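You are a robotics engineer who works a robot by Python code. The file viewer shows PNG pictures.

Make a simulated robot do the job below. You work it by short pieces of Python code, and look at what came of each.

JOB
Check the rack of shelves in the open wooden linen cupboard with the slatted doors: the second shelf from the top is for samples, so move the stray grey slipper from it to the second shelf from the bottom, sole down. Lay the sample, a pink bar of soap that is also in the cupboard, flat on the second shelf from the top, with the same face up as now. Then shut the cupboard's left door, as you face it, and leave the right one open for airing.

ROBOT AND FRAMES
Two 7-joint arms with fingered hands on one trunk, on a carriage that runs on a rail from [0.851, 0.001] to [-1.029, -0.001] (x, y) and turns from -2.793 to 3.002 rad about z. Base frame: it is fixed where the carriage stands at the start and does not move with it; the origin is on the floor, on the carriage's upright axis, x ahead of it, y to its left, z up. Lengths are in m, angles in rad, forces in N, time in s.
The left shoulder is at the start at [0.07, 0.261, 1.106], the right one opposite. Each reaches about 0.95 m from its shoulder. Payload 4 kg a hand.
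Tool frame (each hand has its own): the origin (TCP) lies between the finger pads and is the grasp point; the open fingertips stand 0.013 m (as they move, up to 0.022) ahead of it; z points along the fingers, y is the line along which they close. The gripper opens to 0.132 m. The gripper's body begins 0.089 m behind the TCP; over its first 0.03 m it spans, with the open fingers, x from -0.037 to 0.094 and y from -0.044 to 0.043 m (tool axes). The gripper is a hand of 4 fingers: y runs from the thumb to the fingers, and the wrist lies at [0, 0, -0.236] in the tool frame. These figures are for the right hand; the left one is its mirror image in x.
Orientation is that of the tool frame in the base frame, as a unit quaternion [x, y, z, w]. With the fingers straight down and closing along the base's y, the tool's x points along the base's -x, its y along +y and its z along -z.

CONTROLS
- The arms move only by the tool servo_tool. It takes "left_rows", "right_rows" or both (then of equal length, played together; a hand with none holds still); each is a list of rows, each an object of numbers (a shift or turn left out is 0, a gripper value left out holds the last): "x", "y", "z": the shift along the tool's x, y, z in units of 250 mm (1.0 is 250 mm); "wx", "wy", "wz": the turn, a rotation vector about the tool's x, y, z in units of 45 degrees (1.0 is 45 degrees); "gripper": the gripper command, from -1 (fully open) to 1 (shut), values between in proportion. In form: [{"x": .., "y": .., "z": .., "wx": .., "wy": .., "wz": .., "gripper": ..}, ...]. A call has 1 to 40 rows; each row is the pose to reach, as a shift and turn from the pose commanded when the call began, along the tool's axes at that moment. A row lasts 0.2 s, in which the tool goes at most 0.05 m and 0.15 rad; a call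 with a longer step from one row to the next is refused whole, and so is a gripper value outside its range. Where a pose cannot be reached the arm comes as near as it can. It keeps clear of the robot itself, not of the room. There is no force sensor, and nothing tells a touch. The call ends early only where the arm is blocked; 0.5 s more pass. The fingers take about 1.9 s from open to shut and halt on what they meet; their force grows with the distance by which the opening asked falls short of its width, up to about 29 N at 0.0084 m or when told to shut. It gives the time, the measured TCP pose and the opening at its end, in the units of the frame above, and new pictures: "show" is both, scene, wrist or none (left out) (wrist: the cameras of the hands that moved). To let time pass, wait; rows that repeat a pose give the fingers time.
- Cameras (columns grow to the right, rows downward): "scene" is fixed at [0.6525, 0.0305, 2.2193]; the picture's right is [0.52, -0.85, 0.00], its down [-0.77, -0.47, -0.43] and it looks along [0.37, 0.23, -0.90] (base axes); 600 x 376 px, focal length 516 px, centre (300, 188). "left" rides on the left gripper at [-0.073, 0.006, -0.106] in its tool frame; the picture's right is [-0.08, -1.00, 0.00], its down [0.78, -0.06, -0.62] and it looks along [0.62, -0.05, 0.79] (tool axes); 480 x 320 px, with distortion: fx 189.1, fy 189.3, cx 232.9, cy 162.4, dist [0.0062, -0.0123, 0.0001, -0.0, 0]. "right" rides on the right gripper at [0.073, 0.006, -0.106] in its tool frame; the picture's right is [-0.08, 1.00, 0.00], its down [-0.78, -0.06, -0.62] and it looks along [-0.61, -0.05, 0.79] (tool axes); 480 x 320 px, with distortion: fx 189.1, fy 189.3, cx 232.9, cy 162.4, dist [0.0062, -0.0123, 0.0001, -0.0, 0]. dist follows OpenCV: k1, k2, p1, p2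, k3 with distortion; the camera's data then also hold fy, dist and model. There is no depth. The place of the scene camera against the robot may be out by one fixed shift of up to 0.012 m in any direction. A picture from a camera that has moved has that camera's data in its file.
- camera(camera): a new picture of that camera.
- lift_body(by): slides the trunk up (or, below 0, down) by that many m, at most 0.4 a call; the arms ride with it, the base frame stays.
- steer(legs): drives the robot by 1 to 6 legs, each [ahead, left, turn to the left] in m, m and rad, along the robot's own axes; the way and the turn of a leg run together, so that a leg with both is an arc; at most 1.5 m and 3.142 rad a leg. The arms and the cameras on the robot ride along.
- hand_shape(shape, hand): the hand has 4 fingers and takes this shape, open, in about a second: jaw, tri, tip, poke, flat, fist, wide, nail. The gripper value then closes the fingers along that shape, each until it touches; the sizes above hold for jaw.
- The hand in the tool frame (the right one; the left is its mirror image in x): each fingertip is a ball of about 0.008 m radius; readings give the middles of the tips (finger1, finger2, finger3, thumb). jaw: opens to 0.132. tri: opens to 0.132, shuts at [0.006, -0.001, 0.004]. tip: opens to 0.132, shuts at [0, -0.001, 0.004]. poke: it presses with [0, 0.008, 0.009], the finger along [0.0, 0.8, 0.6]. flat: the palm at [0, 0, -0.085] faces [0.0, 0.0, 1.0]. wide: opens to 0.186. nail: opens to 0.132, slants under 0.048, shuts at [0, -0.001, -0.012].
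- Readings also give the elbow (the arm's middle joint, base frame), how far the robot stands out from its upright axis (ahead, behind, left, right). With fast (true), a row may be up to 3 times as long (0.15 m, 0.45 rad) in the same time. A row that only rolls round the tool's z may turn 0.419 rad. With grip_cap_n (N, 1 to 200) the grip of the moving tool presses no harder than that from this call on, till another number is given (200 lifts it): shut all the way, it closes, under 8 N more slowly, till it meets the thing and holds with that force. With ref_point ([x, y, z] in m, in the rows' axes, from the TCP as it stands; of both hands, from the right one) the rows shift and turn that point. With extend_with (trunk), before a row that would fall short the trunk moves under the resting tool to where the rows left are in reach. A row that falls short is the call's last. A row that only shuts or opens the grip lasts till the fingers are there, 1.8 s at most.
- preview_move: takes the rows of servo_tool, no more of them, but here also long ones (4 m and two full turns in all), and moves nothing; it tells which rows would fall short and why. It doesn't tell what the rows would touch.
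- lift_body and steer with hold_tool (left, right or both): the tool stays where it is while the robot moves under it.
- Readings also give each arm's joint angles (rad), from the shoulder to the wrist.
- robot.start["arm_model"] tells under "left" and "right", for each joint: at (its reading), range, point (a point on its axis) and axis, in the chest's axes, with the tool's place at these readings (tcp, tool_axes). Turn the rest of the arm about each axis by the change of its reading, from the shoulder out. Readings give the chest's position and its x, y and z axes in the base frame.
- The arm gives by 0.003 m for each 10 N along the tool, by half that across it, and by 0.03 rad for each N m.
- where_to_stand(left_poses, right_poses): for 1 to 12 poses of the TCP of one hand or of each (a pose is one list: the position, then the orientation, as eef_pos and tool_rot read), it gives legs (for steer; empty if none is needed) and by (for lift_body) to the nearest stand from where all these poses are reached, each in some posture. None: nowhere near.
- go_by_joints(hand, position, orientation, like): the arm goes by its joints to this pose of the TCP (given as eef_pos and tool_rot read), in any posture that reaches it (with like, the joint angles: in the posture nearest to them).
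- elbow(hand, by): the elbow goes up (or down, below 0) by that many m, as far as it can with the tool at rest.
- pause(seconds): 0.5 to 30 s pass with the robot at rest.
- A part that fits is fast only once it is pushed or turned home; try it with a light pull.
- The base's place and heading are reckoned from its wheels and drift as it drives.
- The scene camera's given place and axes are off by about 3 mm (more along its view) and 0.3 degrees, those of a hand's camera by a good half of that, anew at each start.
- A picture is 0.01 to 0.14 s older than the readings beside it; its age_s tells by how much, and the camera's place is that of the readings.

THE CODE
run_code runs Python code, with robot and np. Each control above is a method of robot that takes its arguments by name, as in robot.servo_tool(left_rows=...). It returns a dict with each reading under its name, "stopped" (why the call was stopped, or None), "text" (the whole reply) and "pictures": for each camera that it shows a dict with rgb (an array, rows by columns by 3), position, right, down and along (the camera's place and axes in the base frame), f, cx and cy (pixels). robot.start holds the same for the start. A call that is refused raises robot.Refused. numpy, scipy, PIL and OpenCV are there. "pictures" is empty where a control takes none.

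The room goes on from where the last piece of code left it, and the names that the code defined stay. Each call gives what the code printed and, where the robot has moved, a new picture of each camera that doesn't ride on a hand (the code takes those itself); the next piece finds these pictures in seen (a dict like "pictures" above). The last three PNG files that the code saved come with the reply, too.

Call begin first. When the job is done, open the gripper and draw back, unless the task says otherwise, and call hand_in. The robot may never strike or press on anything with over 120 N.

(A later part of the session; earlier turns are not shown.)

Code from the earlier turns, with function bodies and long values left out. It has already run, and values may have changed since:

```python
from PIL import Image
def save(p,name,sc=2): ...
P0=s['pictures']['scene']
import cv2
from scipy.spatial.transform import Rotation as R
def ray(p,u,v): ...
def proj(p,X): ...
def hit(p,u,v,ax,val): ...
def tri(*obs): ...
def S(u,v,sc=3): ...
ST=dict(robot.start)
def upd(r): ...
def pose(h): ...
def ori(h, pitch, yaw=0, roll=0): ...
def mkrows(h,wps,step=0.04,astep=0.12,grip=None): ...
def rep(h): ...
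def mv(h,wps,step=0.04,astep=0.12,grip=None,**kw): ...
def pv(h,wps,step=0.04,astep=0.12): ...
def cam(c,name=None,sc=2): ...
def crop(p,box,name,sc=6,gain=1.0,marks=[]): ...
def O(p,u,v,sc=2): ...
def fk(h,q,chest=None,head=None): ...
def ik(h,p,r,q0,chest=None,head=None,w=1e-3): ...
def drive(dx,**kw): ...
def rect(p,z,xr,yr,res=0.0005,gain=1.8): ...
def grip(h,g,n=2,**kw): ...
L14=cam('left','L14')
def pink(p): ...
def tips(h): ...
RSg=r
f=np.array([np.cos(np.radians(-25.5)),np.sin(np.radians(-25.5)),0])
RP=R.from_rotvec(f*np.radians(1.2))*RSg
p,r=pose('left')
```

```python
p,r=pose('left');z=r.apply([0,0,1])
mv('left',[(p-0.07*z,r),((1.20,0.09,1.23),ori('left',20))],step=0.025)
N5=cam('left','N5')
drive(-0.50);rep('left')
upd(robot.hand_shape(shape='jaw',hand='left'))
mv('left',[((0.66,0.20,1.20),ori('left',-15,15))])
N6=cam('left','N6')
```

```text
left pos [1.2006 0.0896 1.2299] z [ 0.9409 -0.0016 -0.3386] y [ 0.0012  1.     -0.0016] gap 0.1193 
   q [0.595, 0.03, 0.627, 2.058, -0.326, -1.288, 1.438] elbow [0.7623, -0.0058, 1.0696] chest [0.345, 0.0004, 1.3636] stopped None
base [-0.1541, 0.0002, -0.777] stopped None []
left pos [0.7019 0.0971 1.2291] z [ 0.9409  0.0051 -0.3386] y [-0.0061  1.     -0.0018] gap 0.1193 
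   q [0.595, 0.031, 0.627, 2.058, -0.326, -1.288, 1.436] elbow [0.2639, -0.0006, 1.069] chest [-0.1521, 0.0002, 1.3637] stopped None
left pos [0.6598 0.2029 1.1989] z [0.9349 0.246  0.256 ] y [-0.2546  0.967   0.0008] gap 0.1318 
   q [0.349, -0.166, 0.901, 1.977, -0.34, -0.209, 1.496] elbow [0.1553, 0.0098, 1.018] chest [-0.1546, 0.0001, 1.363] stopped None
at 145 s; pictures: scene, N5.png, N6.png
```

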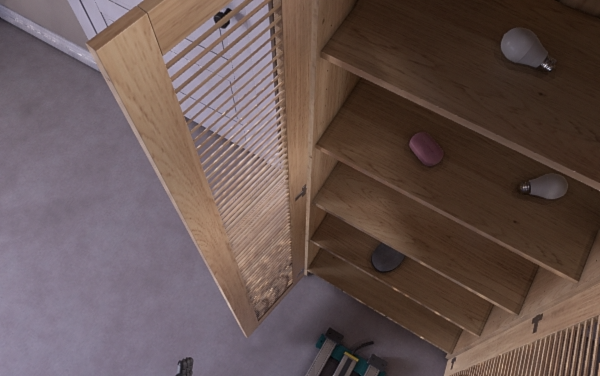

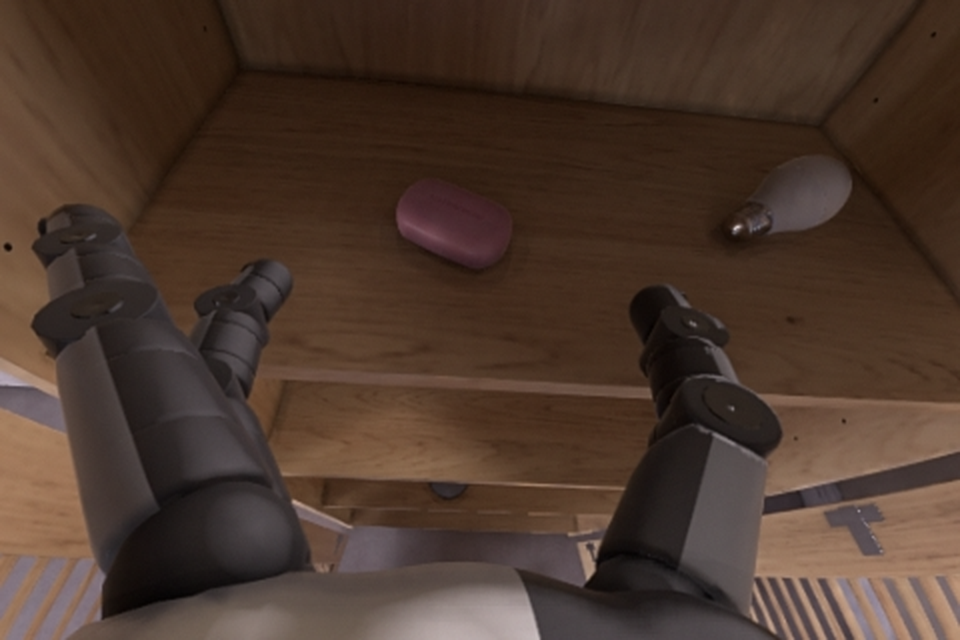

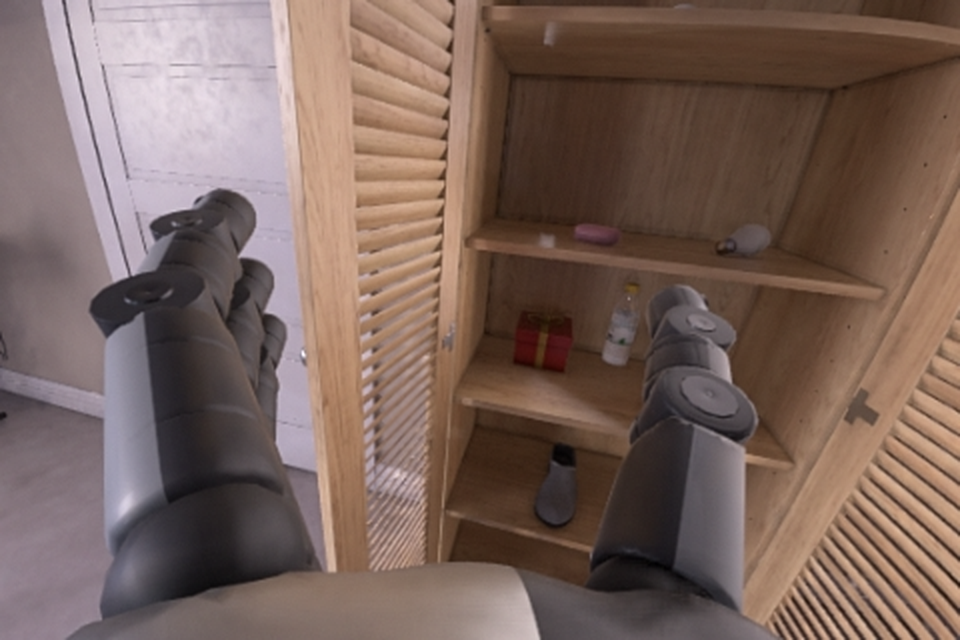

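```python
r=upd(robot.steer(legs=[[0,0,0.477]]));print(ST['robot x, y, heading']);rep('left');rep('right')
mv('left',[((0.62,0.56,1.18),ori('left',-15,-20))])
D1=cam('left','D1')
```

```text
[-0.1557, 0.0037, -0.298]
left pos [0.479  0.5516 1.2013] z [0.7175 0.6484 0.2544] y [-0.6708  0.7417  0.0012] gap 0.1318 
   q [0.351, -0.166, 0.902, 1.977, -0.34, -0.209, 1.494] elbow [0.1151, 0.1499, 1.0232] chest [-0.1548, -0.0006, 1.3641] stopped None
right pos [ 0.1096 -0.3665  1.5169] z [ 0.0003  0.002  -1.    ] y [0.2965 0.955  0.002 ] gap 0.1319 
   q [2.679, 0.843, -1.939, 1.669, -0.799, 1.984, 2.426] elbow [-0.1214, -0.5565, 1.5991] chest [-0.1548, -0.0006, 1.3641] stopped None
left pos [0.6201 0.5624 1.1778] z [ 0.9059 -0.3314  0.2637] y [ 0.3444  0.9388 -0.003 ] gap 0.1318 
   q [-0.209, 1.124, 0.012, 1.243, 0.637, 0.695, 2.131] elbow [0.0871, 0.5478, 1.1998] chest [-0.1531, -0.0003, 1.3638] stopped None
at 149 s; pictures: scene, D1.png
```

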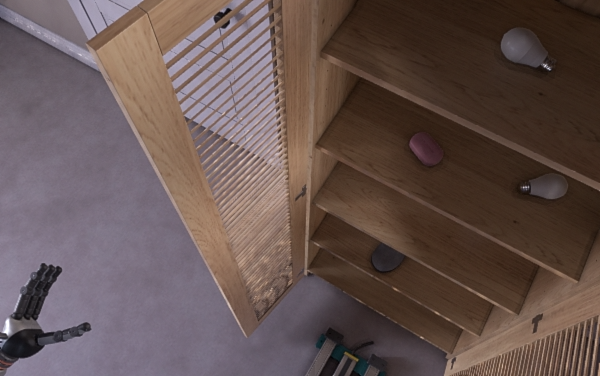

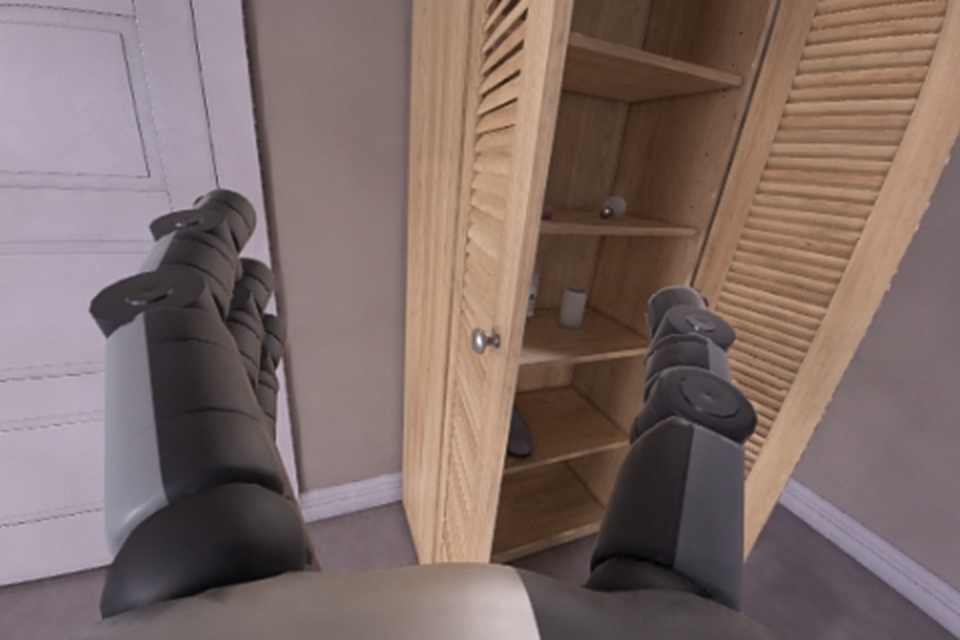

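```python
def vline(*obs):
    A=[];b=[]
    for o in obs:
        c,d=ray(*o);n=np.array([-d[1],d[0]]);n/=np.linalg.norm(n);A.append(n);b.append(n@c[:2])
    A=np.array(A);b=np.array(b);x=np.linalg.lstsq(A,b,rcond=None)[0];return x,A@x-b
print('inner free edge',vline(O(D1,573,0),O(D1,490,560),O(N6,288,0),O(N6,335,570),O(P0,288,152,3),O(P0,742,1012,3)))
print('outer free edge',vline(O(D1,551,0),O(N6,270,0),O(N6,326,570),O(P0,260,130,3)))
print('knob',tri(O(D1,476,341),O(N6,301,355)))
print('hinge side outer',vline(O(D1,452,0),O(D1,435,560),O(P0,935,0,3)))
print('door bottom inner',hit(P0,*S(742,1012),2,0.09),hit(P0,*S(905,835),2,0.09))
print('L14 door bottom',hit(*O(L14,238,208),2,0.09),hit(*O(L14,232,262),2,0.09),'side',hit(*O(L14,264,212),2,0.0),hit(*O(L14,653,207),2,0.0))
c1=crop(D1,(190,0,310,200),'c1.png',5,1.0)
c2=crop(P0,(260,0,380,300),'c2.png',4,1.3)
```

```text
inner free edge (array([0.8442, 0.3939]), array([-0.0001,  0.0001,  0.002 , -0.002 ,  0.0014, -0.0014]))
outer free edge (array([0.8493, 0.4121]), array([ 0.0003,  0.0013, -0.002 ,  0.0006]))
knob (array([0.8762, 0.437 , 1.0286]), array([0.0014, 0.0014]))
hinge side outer (array([1.2222, 0.3587]), array([-0.0164,  0.0158,  0.0009]))
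door bottom inner [0.8449 0.3983 0.09  ] [1.1658 0.3387 0.09  ]
L14 door bottom [1.1868 0.3323 0.09  ] [1.1091 0.3407 0.09  ] side [1.2142 0.3377 0.    ] [ 1.2094 -0.3307  0.    ]
at 149 s; pictures: c1.png, c2.png
```

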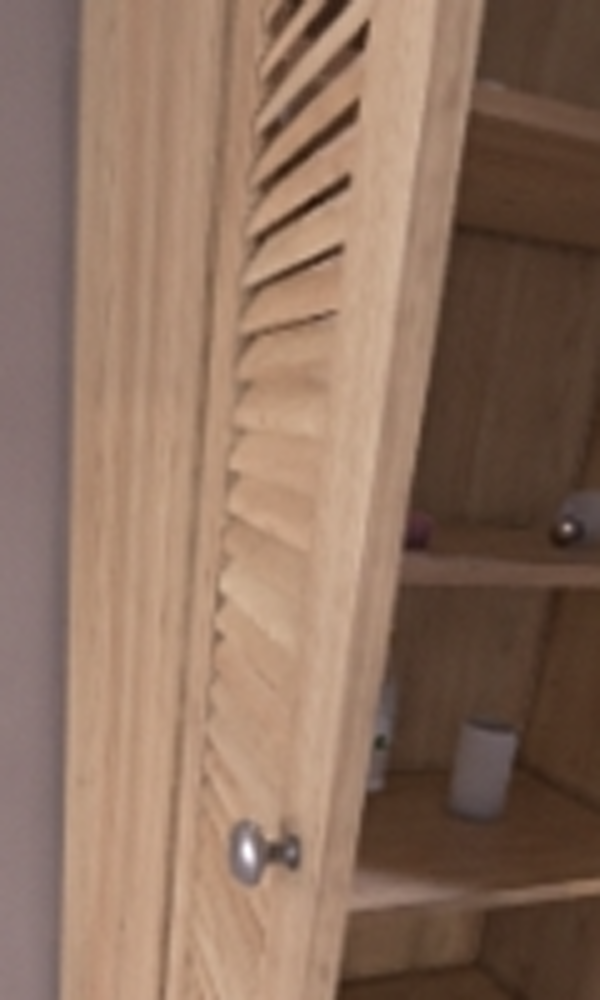

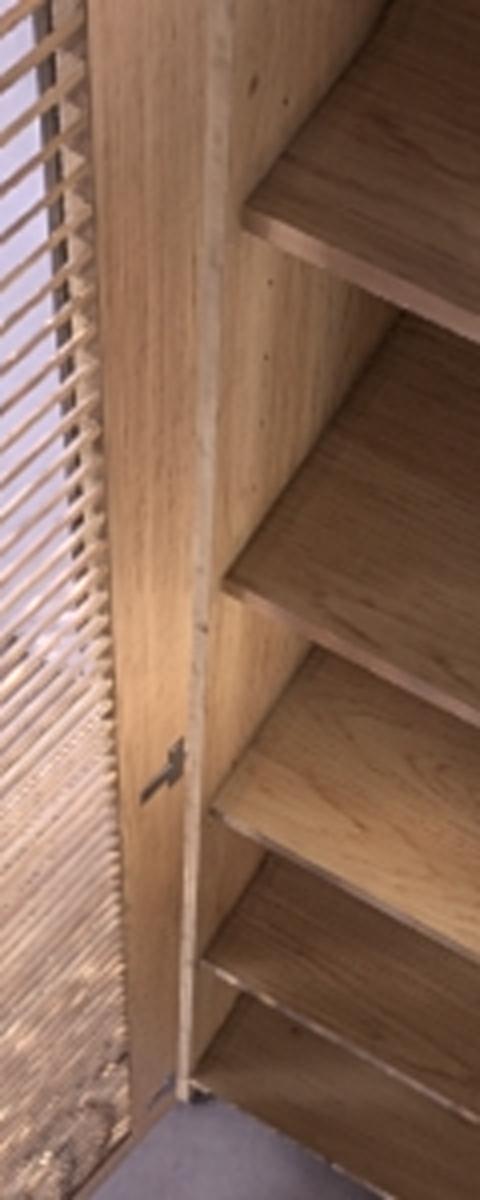

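```python
H=np.array([1.19,0.351]);ZP=1.19
def dpose(phi,off=0.0,rad=0.308):
    a=np.radians(phi);d=np.array([-np.sin(a),-np.cos(a)]);n=np.array([-np.cos(a),np.sin(a)])
    yaw=-4-0.62*phi
    c=H+rad*d+(0.015+off)*n
    return np.array([c[0],c[1],ZP]),ori('left',15,yaw)
grip('left',1.0,2,grip_cap_n=10)
q=np.array(ST['left_joint angles'])
for ch in([0.25,0,1.364],):
  for q0 in(q,np.array([0.6,0.9,0.3,1.5,0.6,-1.2,1.0])):
    qq=q0.copy()
    for phi in(100,80,60,40,20,0):
        p,r=dpose(phi);qq,e=ik('left',p,r,qq,ch,-0.298);print(phi,p,qq.round(2),round(e,4),fk('left',qq,ch,-0.298)[2][3])
p,r=dpose(100,0.08)
pv('left',[(p-[0.36,0,0],r)])
```

```text
left pos [0.619  0.5612 1.1787] z [ 0.908  -0.3279  0.2609] y [ 0.3404  0.9403 -0.0027] gap 0.0 
   q [-0.215, 1.122, 0.021, 1.248, 0.635, 0.688, 2.129] elbow [0.088, 0.5504, 1.2009] chest [-0.1553, 0.0001, 1.3635] stopped None
  tips [[-0.0232, 0.0035, 0.0049], [0.0009, 0.0053, 0.006], [0.0235, 0.0032, 0.0047], [0.0, -0.0087, 0.0035]]
100 [0.8893 0.4193 1.19  ] [-0.83  1.32  0.56  1.36 -0.27  1.15  2.92] 0.0 [0.4647 0.5891 1.2931]
80 [0.8841 0.3123 1.19  ] [-1.04  1.25  0.7   1.87 -0.29  0.53  3.  ] 0.0 [0.4297 0.5944 1.2935]
60 [0.9158 0.21   1.19  ] [-0.5   1.35  0.09  2.12 -0.22 -0.11  3.  ] 0.0 [0.4907 0.5803 1.2809]
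40 [0.9805 0.1247 1.19  ] [ 0.34  1.   -0.59  2.14  0.05 -0.71  2.58] 0.0 [0.5754 0.4908 1.1686]
20 [1.0706 0.0667 1.19  ] [ 0.63  0.64 -0.72  1.82 -0.09 -0.93  2.55] 0.0 [0.6464 0.3684 1.1264]
0 [1.175 0.043 1.19 ] [ 0.86  0.39 -0.77  1.31 -0.25 -0.91  2.65] 0.0 [0.6988 0.2625 1.1506]
100 [0.8893 0.4193 1.19  ] [ 0.3   0.64  0.94  1.64  1.69 -1.94  0.71] 0.0 [0.561  0.43   1.0969]
80 [0.8841 0.3123 1.19  ] [ 0.24  0.34  0.87  2.12  1.42 -1.75  0.95] 0.0 [0.5326 0.3385 1.0346]
60 [0.9158 0.21   1.19  ] [ 0.28  0.08  0.58  2.32  0.9  -1.58  1.08] 0.0 [0.5283 0.2366 1.0153]
40 [0.9805 0.1247 1.19  ] [ 0.39 -0.15  0.29  2.19  0.34 -1.35  1.13] 0.0 [0.5395 0.1354 1.0327]
20 [1.0706 0.0667 1.19  ] [ 0.56 -0.3   0.22  1.82 -0.09 -1.02  1.25] 0.0 [0.5697 0.0655 1.0775]
0 [1.175 0.043 1.19 ] [ 0.82 -0.32  0.31  1.25 -0.54 -0.67  1.62] 0.0 [0.6306 0.0419 1.1434]
every row is in reach
left fingertips at the last pose, as now bent (base frame): [[0.552, 0.489, 1.211], [0.551, 0.495, 1.188], [0.547, 0.5, 1.166], [0.538, 0.491, 1.189]]
at 154 s; pictures: scene
```

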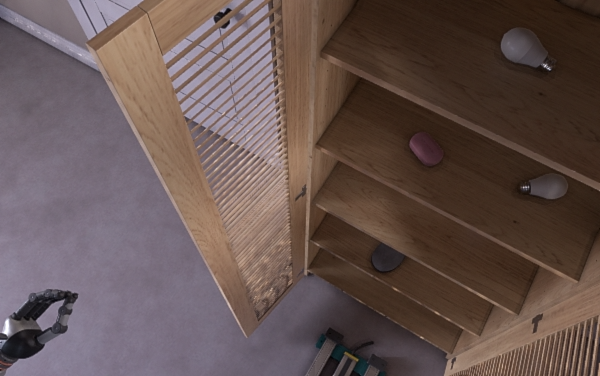

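```python
def dpose(phi,off=0.0,rad=0.308):
    a=np.radians(phi);d=np.array([-np.sin(a),-np.cos(a)]);n=np.array([-np.cos(a),np.sin(a)])
    c=H+rad*d+(0.015+off)*n
    return np.array([c[0],c[1],ZP]),ori('left',15,-4-0.58*phi)
mv('left',[((0.52,0.56,1.19),ori('left',-10,-15))])
p,r=dpose(100,0.07);p=p-[0.405,0,0]
q,e=ik('left',p,r,[0.2,0.8,0.8,1.6,1.6,-1.7,0.9]);print(p,q,e,fk('left',q)[2][3])
try:
    upd(robot.go_by_joints(hand='left',position=list(p),orientation=list(r.as_quat()),like=list(q)));rep('left')
except robot.Refused as ex: print(ex)
```

```text
left pos [0.5208 0.5598 1.1896] z [ 0.9515 -0.2551  0.1719] y [ 0.2589  0.9659 -0.0001] gap 0.0 
   q [-0.728, 0.916, 0.588, 1.696, 0.525, 0.394, 2.11] elbow [-0.0349, 0.5551, 1.1873] chest [-0.1548, -0.0011, 1.364] stopped None
[0.4964 0.4882 1.19  ] [ 0.2287  0.8086  0.9198  1.4118  1.7509 -1.8473  0.5834] 2.913829244345246e-06 [0.1415 0.4812 1.1352]
left pos [0.4961 0.4879 1.1908] z [ 0.4566 -0.853  -0.2526] y [0.8821 0.471  0.004 ] gap 0.0 
   q [-0.15, 1.023, 0.817, 1.391, 2.119, -1.522, 0.452] elbow [0.0866, 0.5469, 1.1882] chest [-0.154, 0.0006, 1.3639] stopped None
at 159 s; pictures: scene
```

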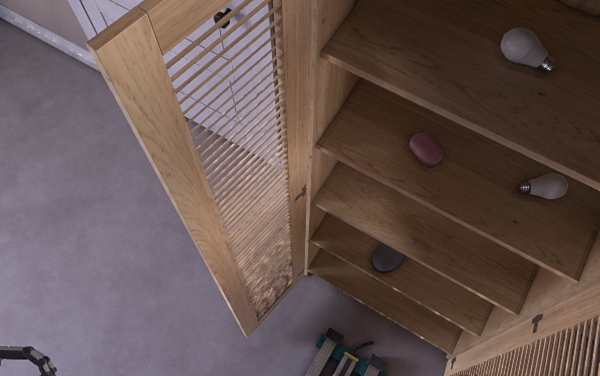

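```python
drive(0.405);rep('left');rep('right')
D2=cam('left','D2')
pv('left',[dpose(f) for f in range(100,-1,-10)],step=0.045)
```

```text
base [0.241, -0.0015, -0.3] stopped None []
left pos [0.8953 0.4879 1.1898] z [ 0.4542 -0.8535 -0.2555] y [0.8828 0.4697 0.0004] gap 0.0 
   q [-0.15, 1.025, 0.815, 1.391, 2.117, -1.522, 0.454] elbow [0.4796, 0.5485, 1.1864] chest [0.244, 0.0001, 1.3643] stopped None
right pos [ 0.5105 -0.3648  1.5161] z [ 0.  0. -1.] y [0.2965 0.955  0.    ] gap 0.1319 
   q [2.677, 0.845, -1.939, 1.672, -0.801, 1.983, 2.428] elbow [0.2827, -0.5559, 1.6014] chest [0.244, 0.0001, 1.3643] stopped None
every row is in reach
left fingertips at the last pose, as now bent (base frame): [[1.185, 0.042, 1.212], [1.182, 0.051, 1.189], [1.173, 0.043, 1.167], [1.178, 0.038, 1.189]]
at 166 s; pictures: scene, D2.png
```

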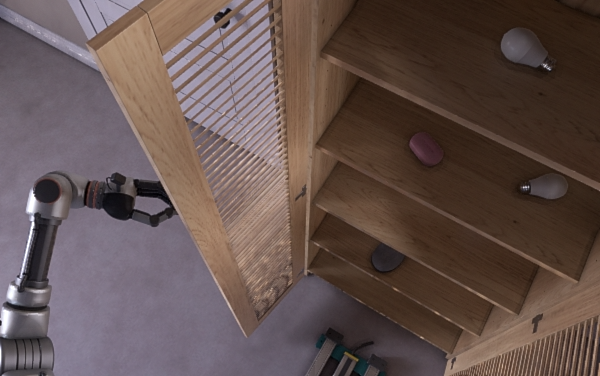

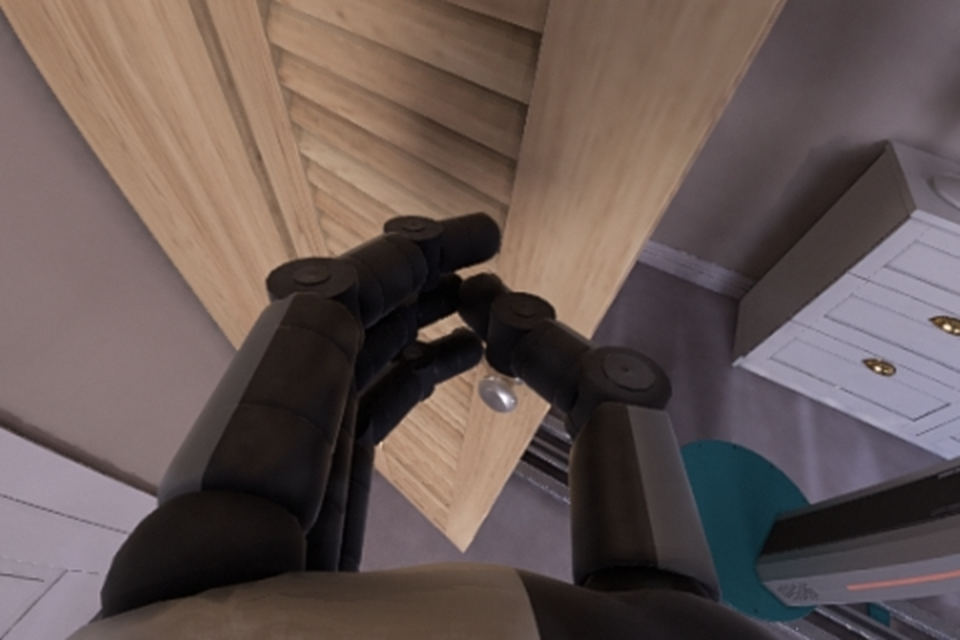

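```python
def ondoor(o,phi):
    a=np.radians(phi);d=np.array([-np.sin(a),-np.cos(a),0]);n=np.array([-np.cos(a),np.sin(a),0]);c,v=ray(*o);H3=np.r_[H,0]
    X=c+v*((H3-c)@n)/(v@n);return (X-H3)@d,X[2]
print([ondoor(O(D2,*u),100) for u in[(550,0),(505,250),(778,0),(634,250),(465,552)]])
mv('left',[dpose(100,0.02,0.312)],step=0.02)
mv('left',[dpose(f,0,0.312) for f in np.arange(100,59,-2.0)],step=0.012)
D3=cam('left','D3')
```

```text
[(np.float64(0.2770318346278202), np.float64(1.25229675790695)), (np.float64(0.27921108968138014), np.float64(1.1376231243976638)), (np.float64(0.3449748706763067), np.float64(1.2663459764251481)), (np.float64(0.34347350612661676), np.float64(1.1773670479615637)), (np.float64(0.34263753701522914), np.float64(0.10330443231887365))]
left pos [0.8887 0.4404 1.1903] z [ 0.4543 -0.853  -0.2569] y [0.883  0.4694 0.0028] gap 0.0 
   q [-0.206, 0.951, 0.829, 1.604, 2.082, -1.421, 0.557] elbow [0.4653, 0.5376, 1.167] chest [0.2438, -0.0002, 1.3643] stopped None
left pos [0.9124 0.2069 1.1891] z [ 0.7541 -0.6034 -0.2594] y [ 0.6244  0.7811 -0.0018] gap 0.0 
   q [-0.12, 0.702, 0.236, 2.342, 0.871, -0.85, 1.595] elbow [0.4621, 0.4637, 1.0835] chest [0.2436, 0.0001, 1.3646] stopped None
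at 174 s; pictures: scene, D3.png
```

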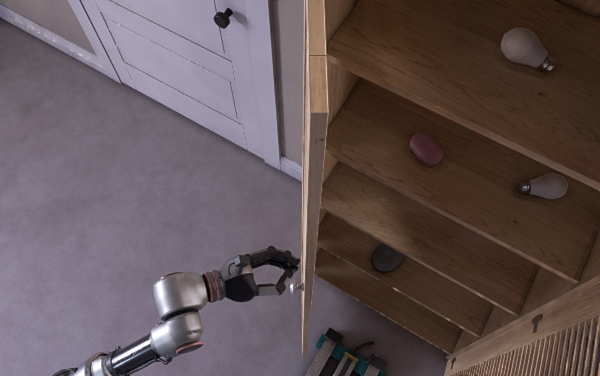

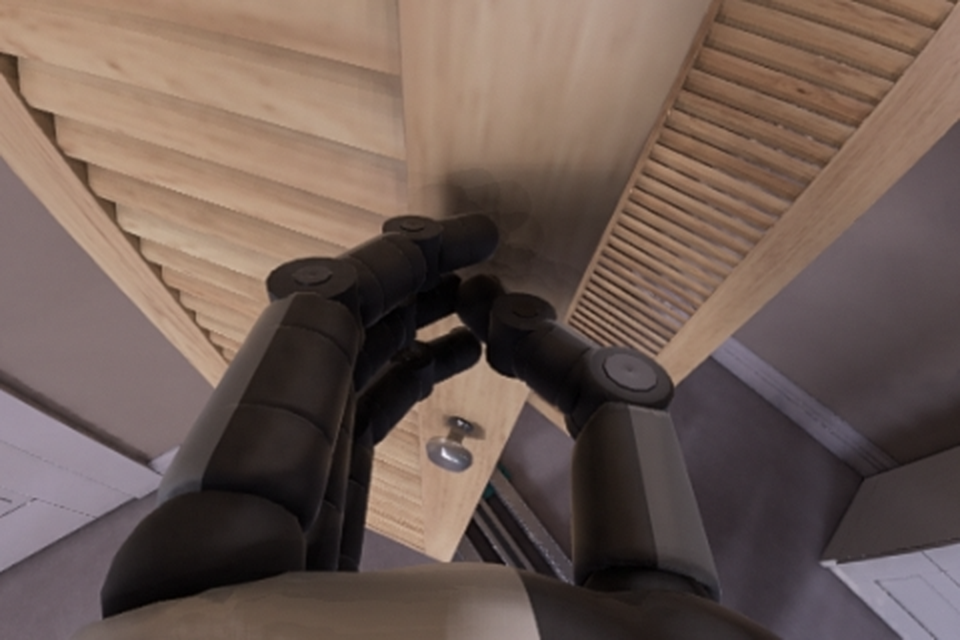

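```python
mv('left',[dpose(f,0,0.312) for f in np.arange(58,7,-2.0)],step=0.012);print(tips('left'))
D4=cam('left','D4')
save(robot.camera(camera='scene')['pictures']['scene'],'sc.png',3)
```

```text
left pos [1.132  0.0444 1.1884] z [ 0.954  -0.1467 -0.2615] y [0.1523 0.9883 0.0011] gap 0.0 
   q [0.639, 0.045, -0.192, 1.489, -0.291, -0.874, 1.983] elbow [0.6275, 0.1661, 1.0828] chest [0.244, -0.0002, 1.364] stopped None
[[1.1406 0.0405 1.209 ]
 [1.1391 0.051  1.1868]
 [1.1281 0.0435 1.1651]
 [1.1332 0.038  1.1884]]
at 180 s; pictures: scene, D4.png, sc.png
```

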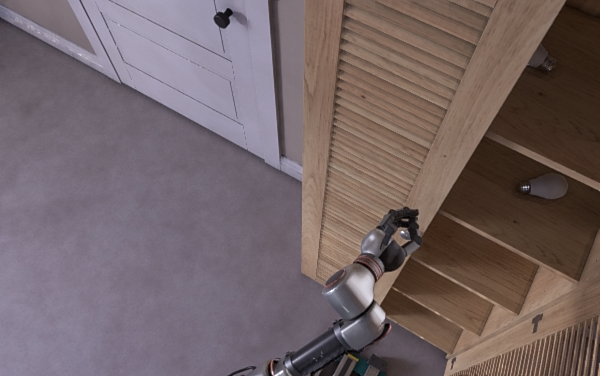

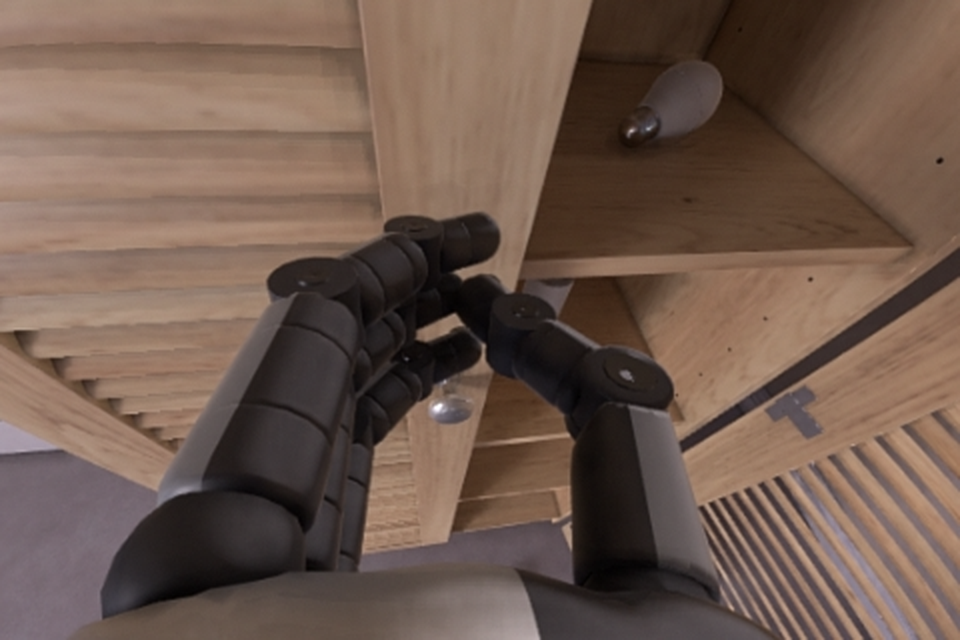

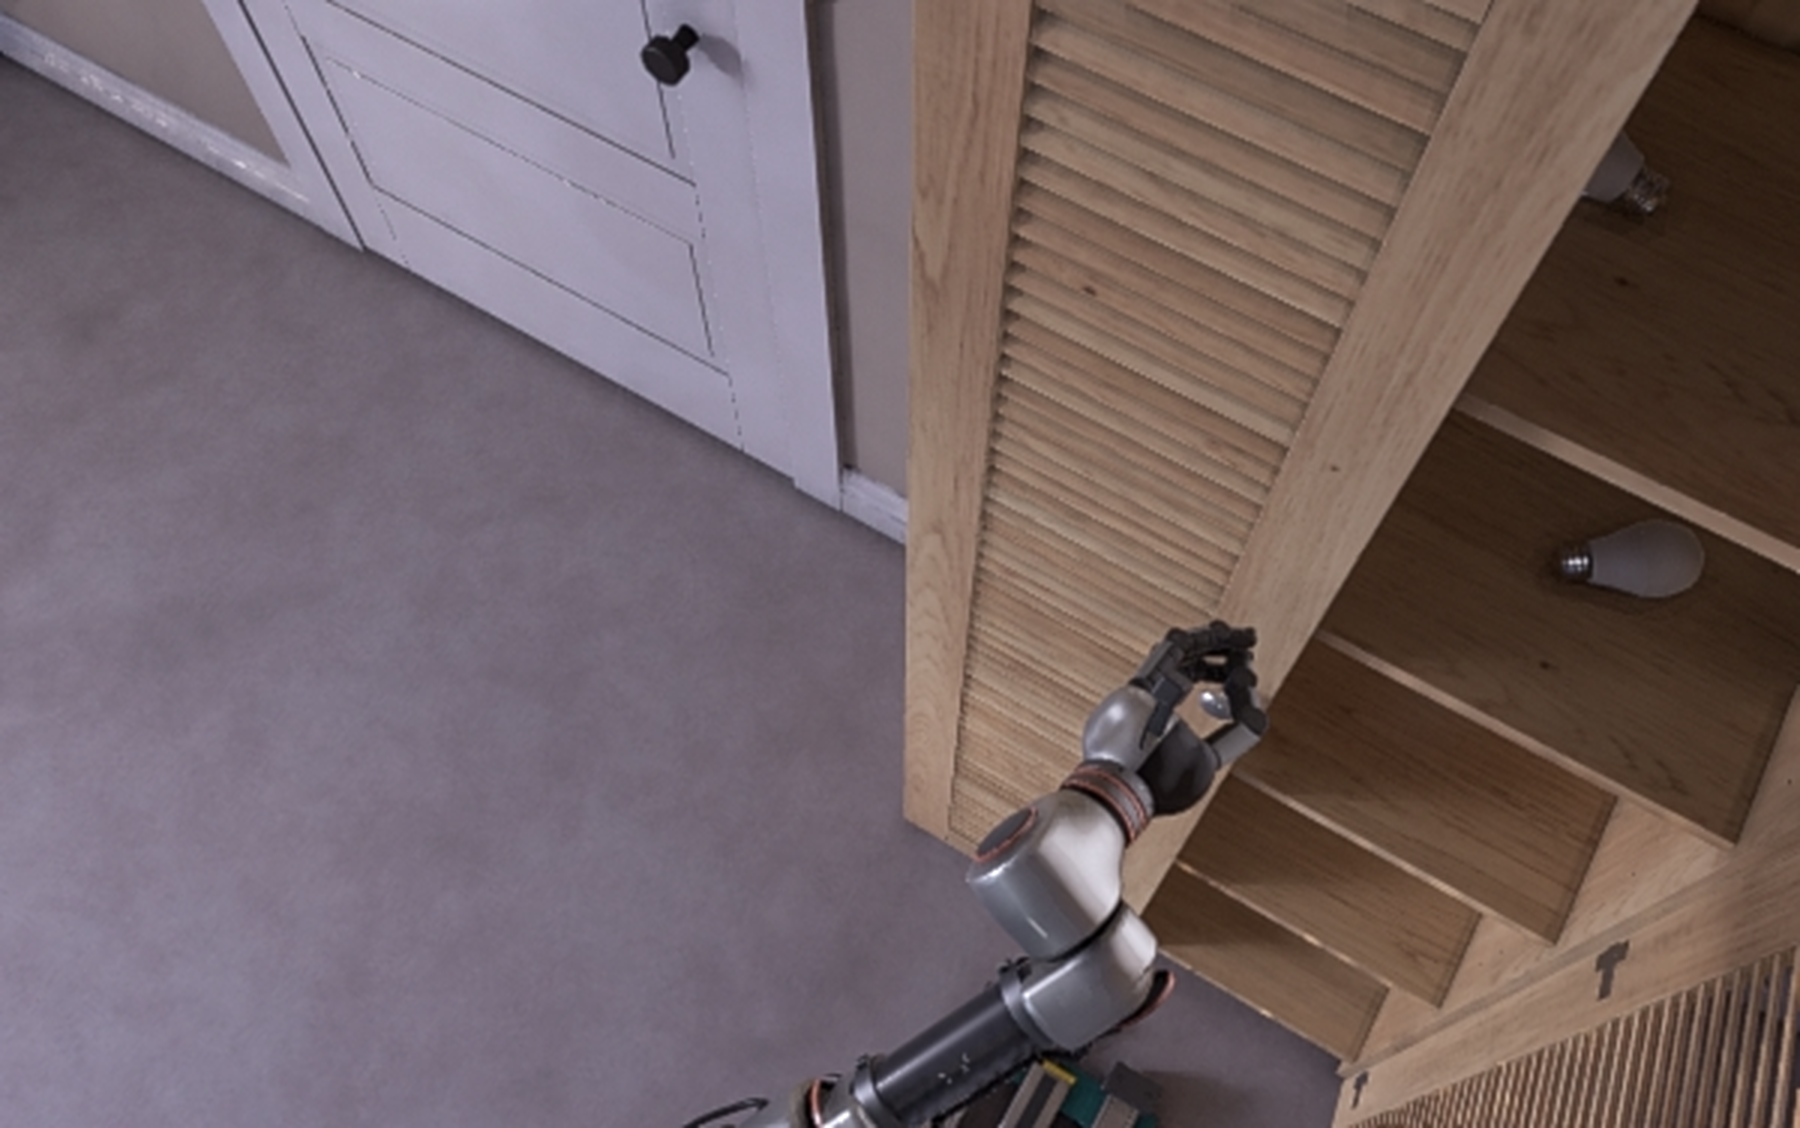

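```python
SC=robot.camera(camera='scene')['pictures']['scene']
print('D4 on closed plane',[ondoor(O(D4,*u),0) for u in[(360,0),(382,200),(592,0),(520,270),(449,541)]])
print('scene on closed plane',[ondoor(O(SC,*u,3),0) for u in[(1697,0),(1280,690),(1493,0),(1222,610),(1032,0),(945,840),(905,818)]])
print('knob',tri(O(D4,450,408),O(SC,1213,705,3)))
print('2R',hit(*O(D4,914,246),2,1.1185),hit(*O(D4,530,262),2,1.1185))
```

```text
D4 on closed plane [(np.float64(0.2770876014985511), np.float64(1.2543137470230095)), (np.float64(0.27662471664140575), np.float64(1.1892253121816525)), (np.float64(0.3448076564180378), np.float64(1.2574019517457478)), (np.float64(0.34456546102705576), np.float64(1.144491545519443)), (np.float64(0.34629732929114787), np.float64(0.11057827801142883))]
scene on closed plane [(np.float64(0.34409207563477484), np.float64(1.7830015313292475)), (np.float64(0.3461917820776792), np.float64(1.0592227363052844)), (np.float64(0.27488827057634524), np.float64(1.7476065909787395)), (np.float64(0.2784817726595862), np.float64(1.13703975021177)), (np.float64(0.06786028197883032), np.float64(1.6417201689661378)), (np.float64(0.06343544930186895), np.float64(0.08624084173303226)), (np.float64(-0.002500274409193759), np.float64(0.07722598721187035))]
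knob (array([1.15  , 0.0448, 1.0632]), array([0.0011, 0.0011]))
2R [ 1.2241 -0.3235  1.1185] [ 1.222  -0.0124  1.1185]
at 180 s; pictures: none, as the robot has not moved
```

```python
mv('left',[((1.08,0.04,1.19),ori('left',10,-5))],step=0.025)
grip('left',-1.0,2,grip_cap_n=200)
mv('left',[((1.09,-0.10,1.19),ori('left',10,0))],step=0.03)
E1=cam('left','E1')
mv('left',[((1.09,0.13,1.19),ori('left',10,-15))],step=0.03)
E2=cam('left','E2')
```

```text
left pos [1.0788 0.0422 1.19  ] z [ 0.9809 -0.0822 -0.1764] y [0.0839 0.9965 0.0025] gap 0.0 
   q [0.496, -0.03, -0.192, 1.642, -0.515, -0.85, 2.068] elbow [0.5764, 0.1534, 1.0512] chest [0.244, -0.0, 1.3642] stopped None
left pos [1.0788 0.042  1.1904] z [ 0.9807 -0.0878 -0.1749] y [0.0895 0.996  0.002 ] gap 0.1314 
   q [0.496, -0.03, -0.192, 1.642, -0.515, -0.85, 2.068] elbow [0.5764, 0.1534, 1.0512] chest [0.2438, -0.0, 1.3642] stopped None
  tips [[-0.0236, 0.0741, 0.0056], [-0.0005, 0.0731, 0.0056], [0.0227, 0.0745, 0.0064], [-0.0002, -0.0751, 0.0034]]
left pos [ 1.0909 -0.1008  1.1906] z [ 0.9854  0.0013 -0.1705] y [-0.0015  1.     -0.0013] gap 0.1315 
   q [0.681, -0.234, -0.302, 1.183, -0.979, -0.841, 2.512] elbow [0.599, 0.0654, 1.1036] chest [0.2437, 0.0006, 1.3645] stopped None
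left pos [1.0928 0.1314 1.191 ] z [ 0.9525 -0.252  -0.1708] y [0.2563 0.9666 0.0033] gap 0.1315 
   q [0.438, 0.344, -0.199, 1.772, -0.014, -0.789, 1.979] elbow [0.5919, 0.2925, 1.0606] chest [0.2438, -0.0004, 1.3644] stopped None
at 187 s; pictures: scene, E1.png, E2.png
```

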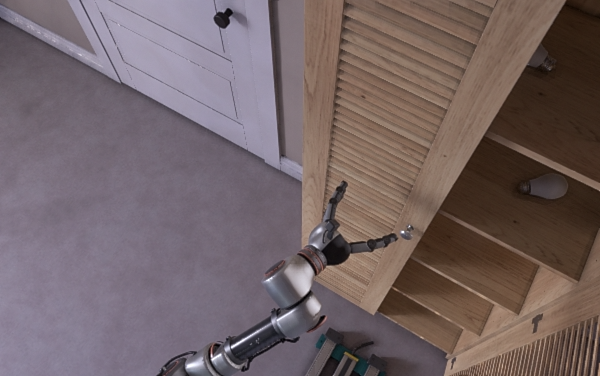

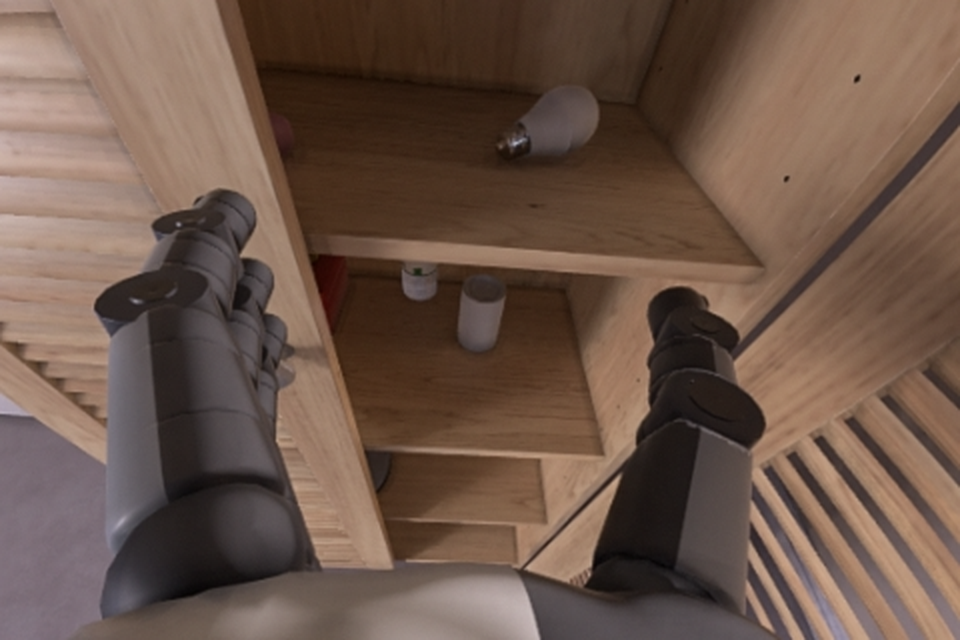

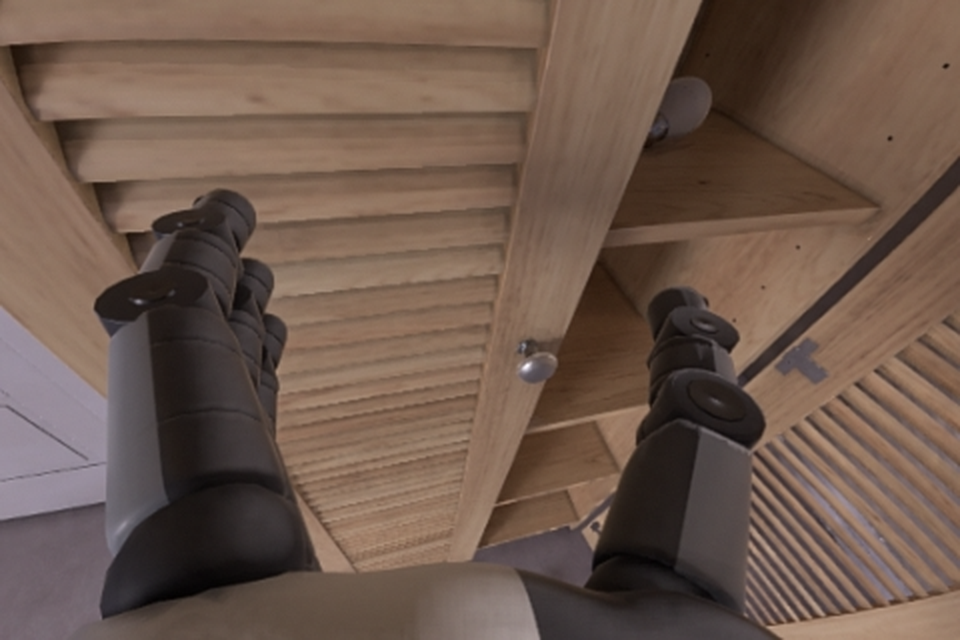

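```python
print('outer free edge',vline(O(E1,215,0),O(E1,290,240),O(E2,701,0),O(E2,600,250),O(D4,592,0),O(D4,520,270)))
print('slat boundary free',vline(O(E1,62,0),O(E1,160,205),O(E2,556,0),O(E2,500,300),O(D4,360,0),O(D4,382,200)))
print('hinge stile boundary',vline(O(E2,0,50),O(E2,135,272),O(D4,0,330),O(D4,165,450),O(SC,1032,0,3),O(SC,945,840,3)))
print('right side front',vline(O(E1,960,98),O(E1,740,345),O(E2,960,155),O(E2,745,372)))
print('shelf corner',tri(O(E1,765,267),O(E2,880,207)))
mv('left',[((0.98,0.15,1.22),ori('left',-5,-10))])
drive(-0.40)
mv('left',[((0.55,0.10,1.22),ori('left',-22,-8))])
F1=cam('left','F1')
upd(robot.pause(seconds=3))
SF=robot.camera(camera='scene')['pictures']['scene']
a=np.vstack([P0['rgb'],SF['rgb']]);Image.fromarray(cv2.resize(a,None,fx=2,fy=2,interpolation=cv2.INTER_CUBIC)).save('cmp.png')
```

```text
outer free edge (array([1.192 , 0.0043]), array([ 0.0004,  0.0003,  0.0007,  0.0011, -0.0009, -0.0012]))
slat boundary free (array([1.1943, 0.0729]), array([ 0.0027, -0.0011,  0.0005,  0.0015, -0.0013, -0.0018]))
hinge stile boundary (array([1.1959, 0.285 ]), array([ 0.0055,  0.0013,  0.0026, -0.0039, -0.0008, -0.0049]))
right side front (array([ 1.2103, -0.3493]), array([-0.001 ,  0.0011, -0.0015,  0.0015]))
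shelf corner (array([ 1.2271, -0.3338,  1.1145]), array([0.0008, 0.0008]))
left pos [0.9772 0.1482 1.2216] z [ 0.9816 -0.1715  0.0838] y [ 0.1722  0.9851 -0.0012] gap 0.1315 
   q [0.133, 0.168, -0.089, 2.086, -0.365, -0.614, 2.039] elbow [0.4825, 0.2647, 1.0039] chest [0.2439, -0.0, 1.3641] stopped None
base [-0.157, -0.0023, -0.302] stopped None []
left pos [0.5548 0.1096 1.22  ] z [ 0.9365 -0.1294  0.326 ] y [ 0.1378  0.9905 -0.0027] gap 0.1315 
   q [0.098, -0.175, 0.03, 1.939, -0.623, -0.134, 1.977] elbow [0.0327, 0.1467, 1.0034] chest [-0.16, 0.001, 1.365] stopped None
at 196 s; pictures: scene, F1.png, cmp.png
```

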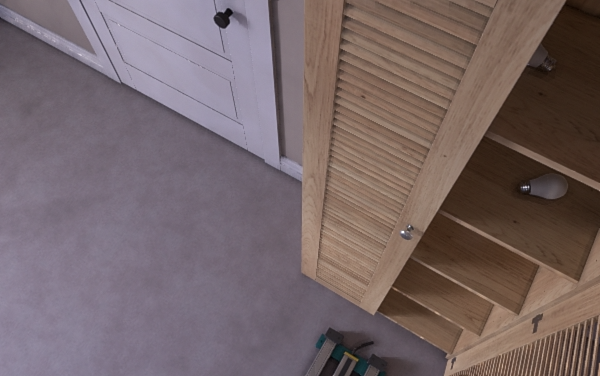

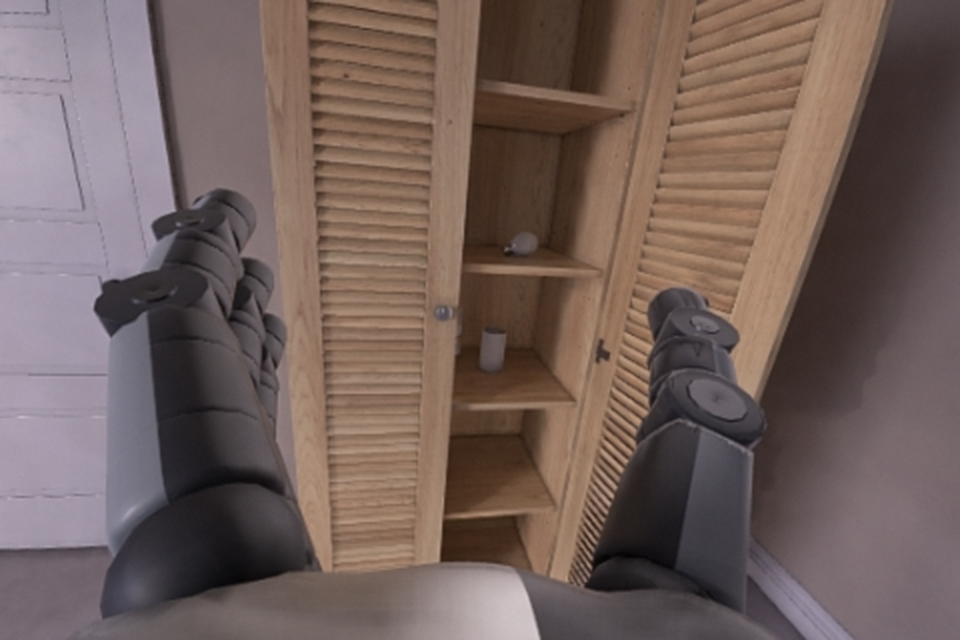

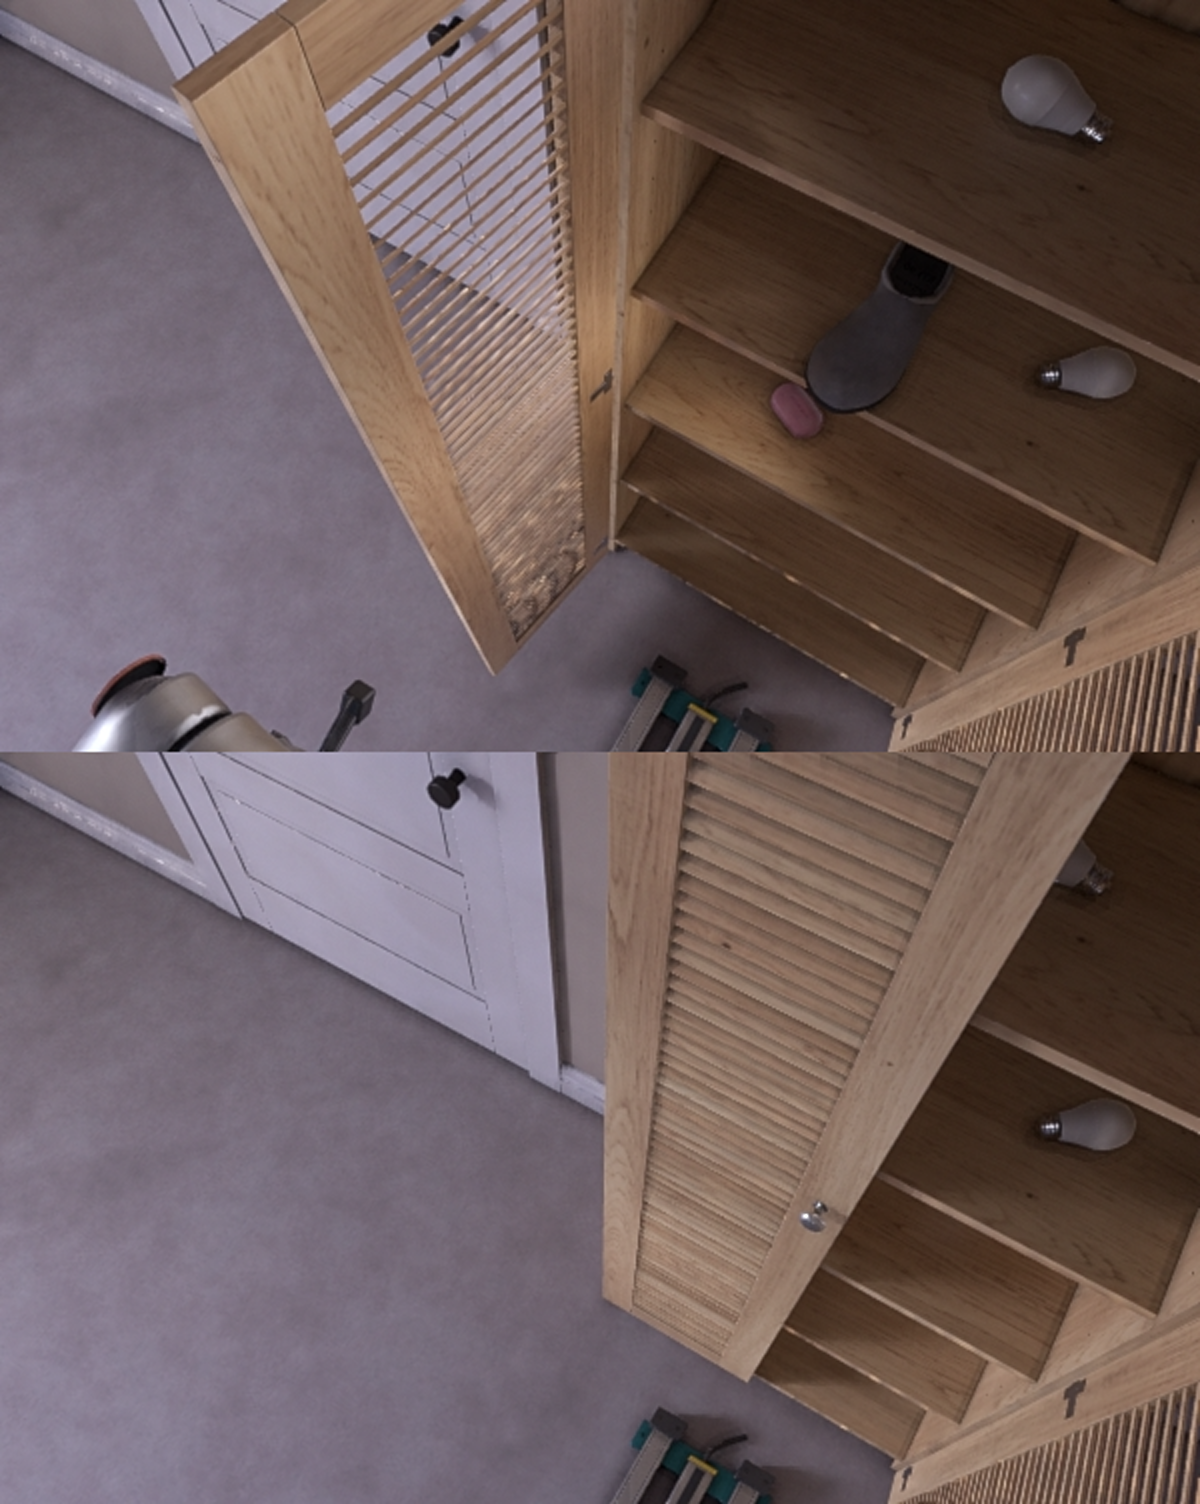

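Request:
hand_in()

```text
Handed in.
```

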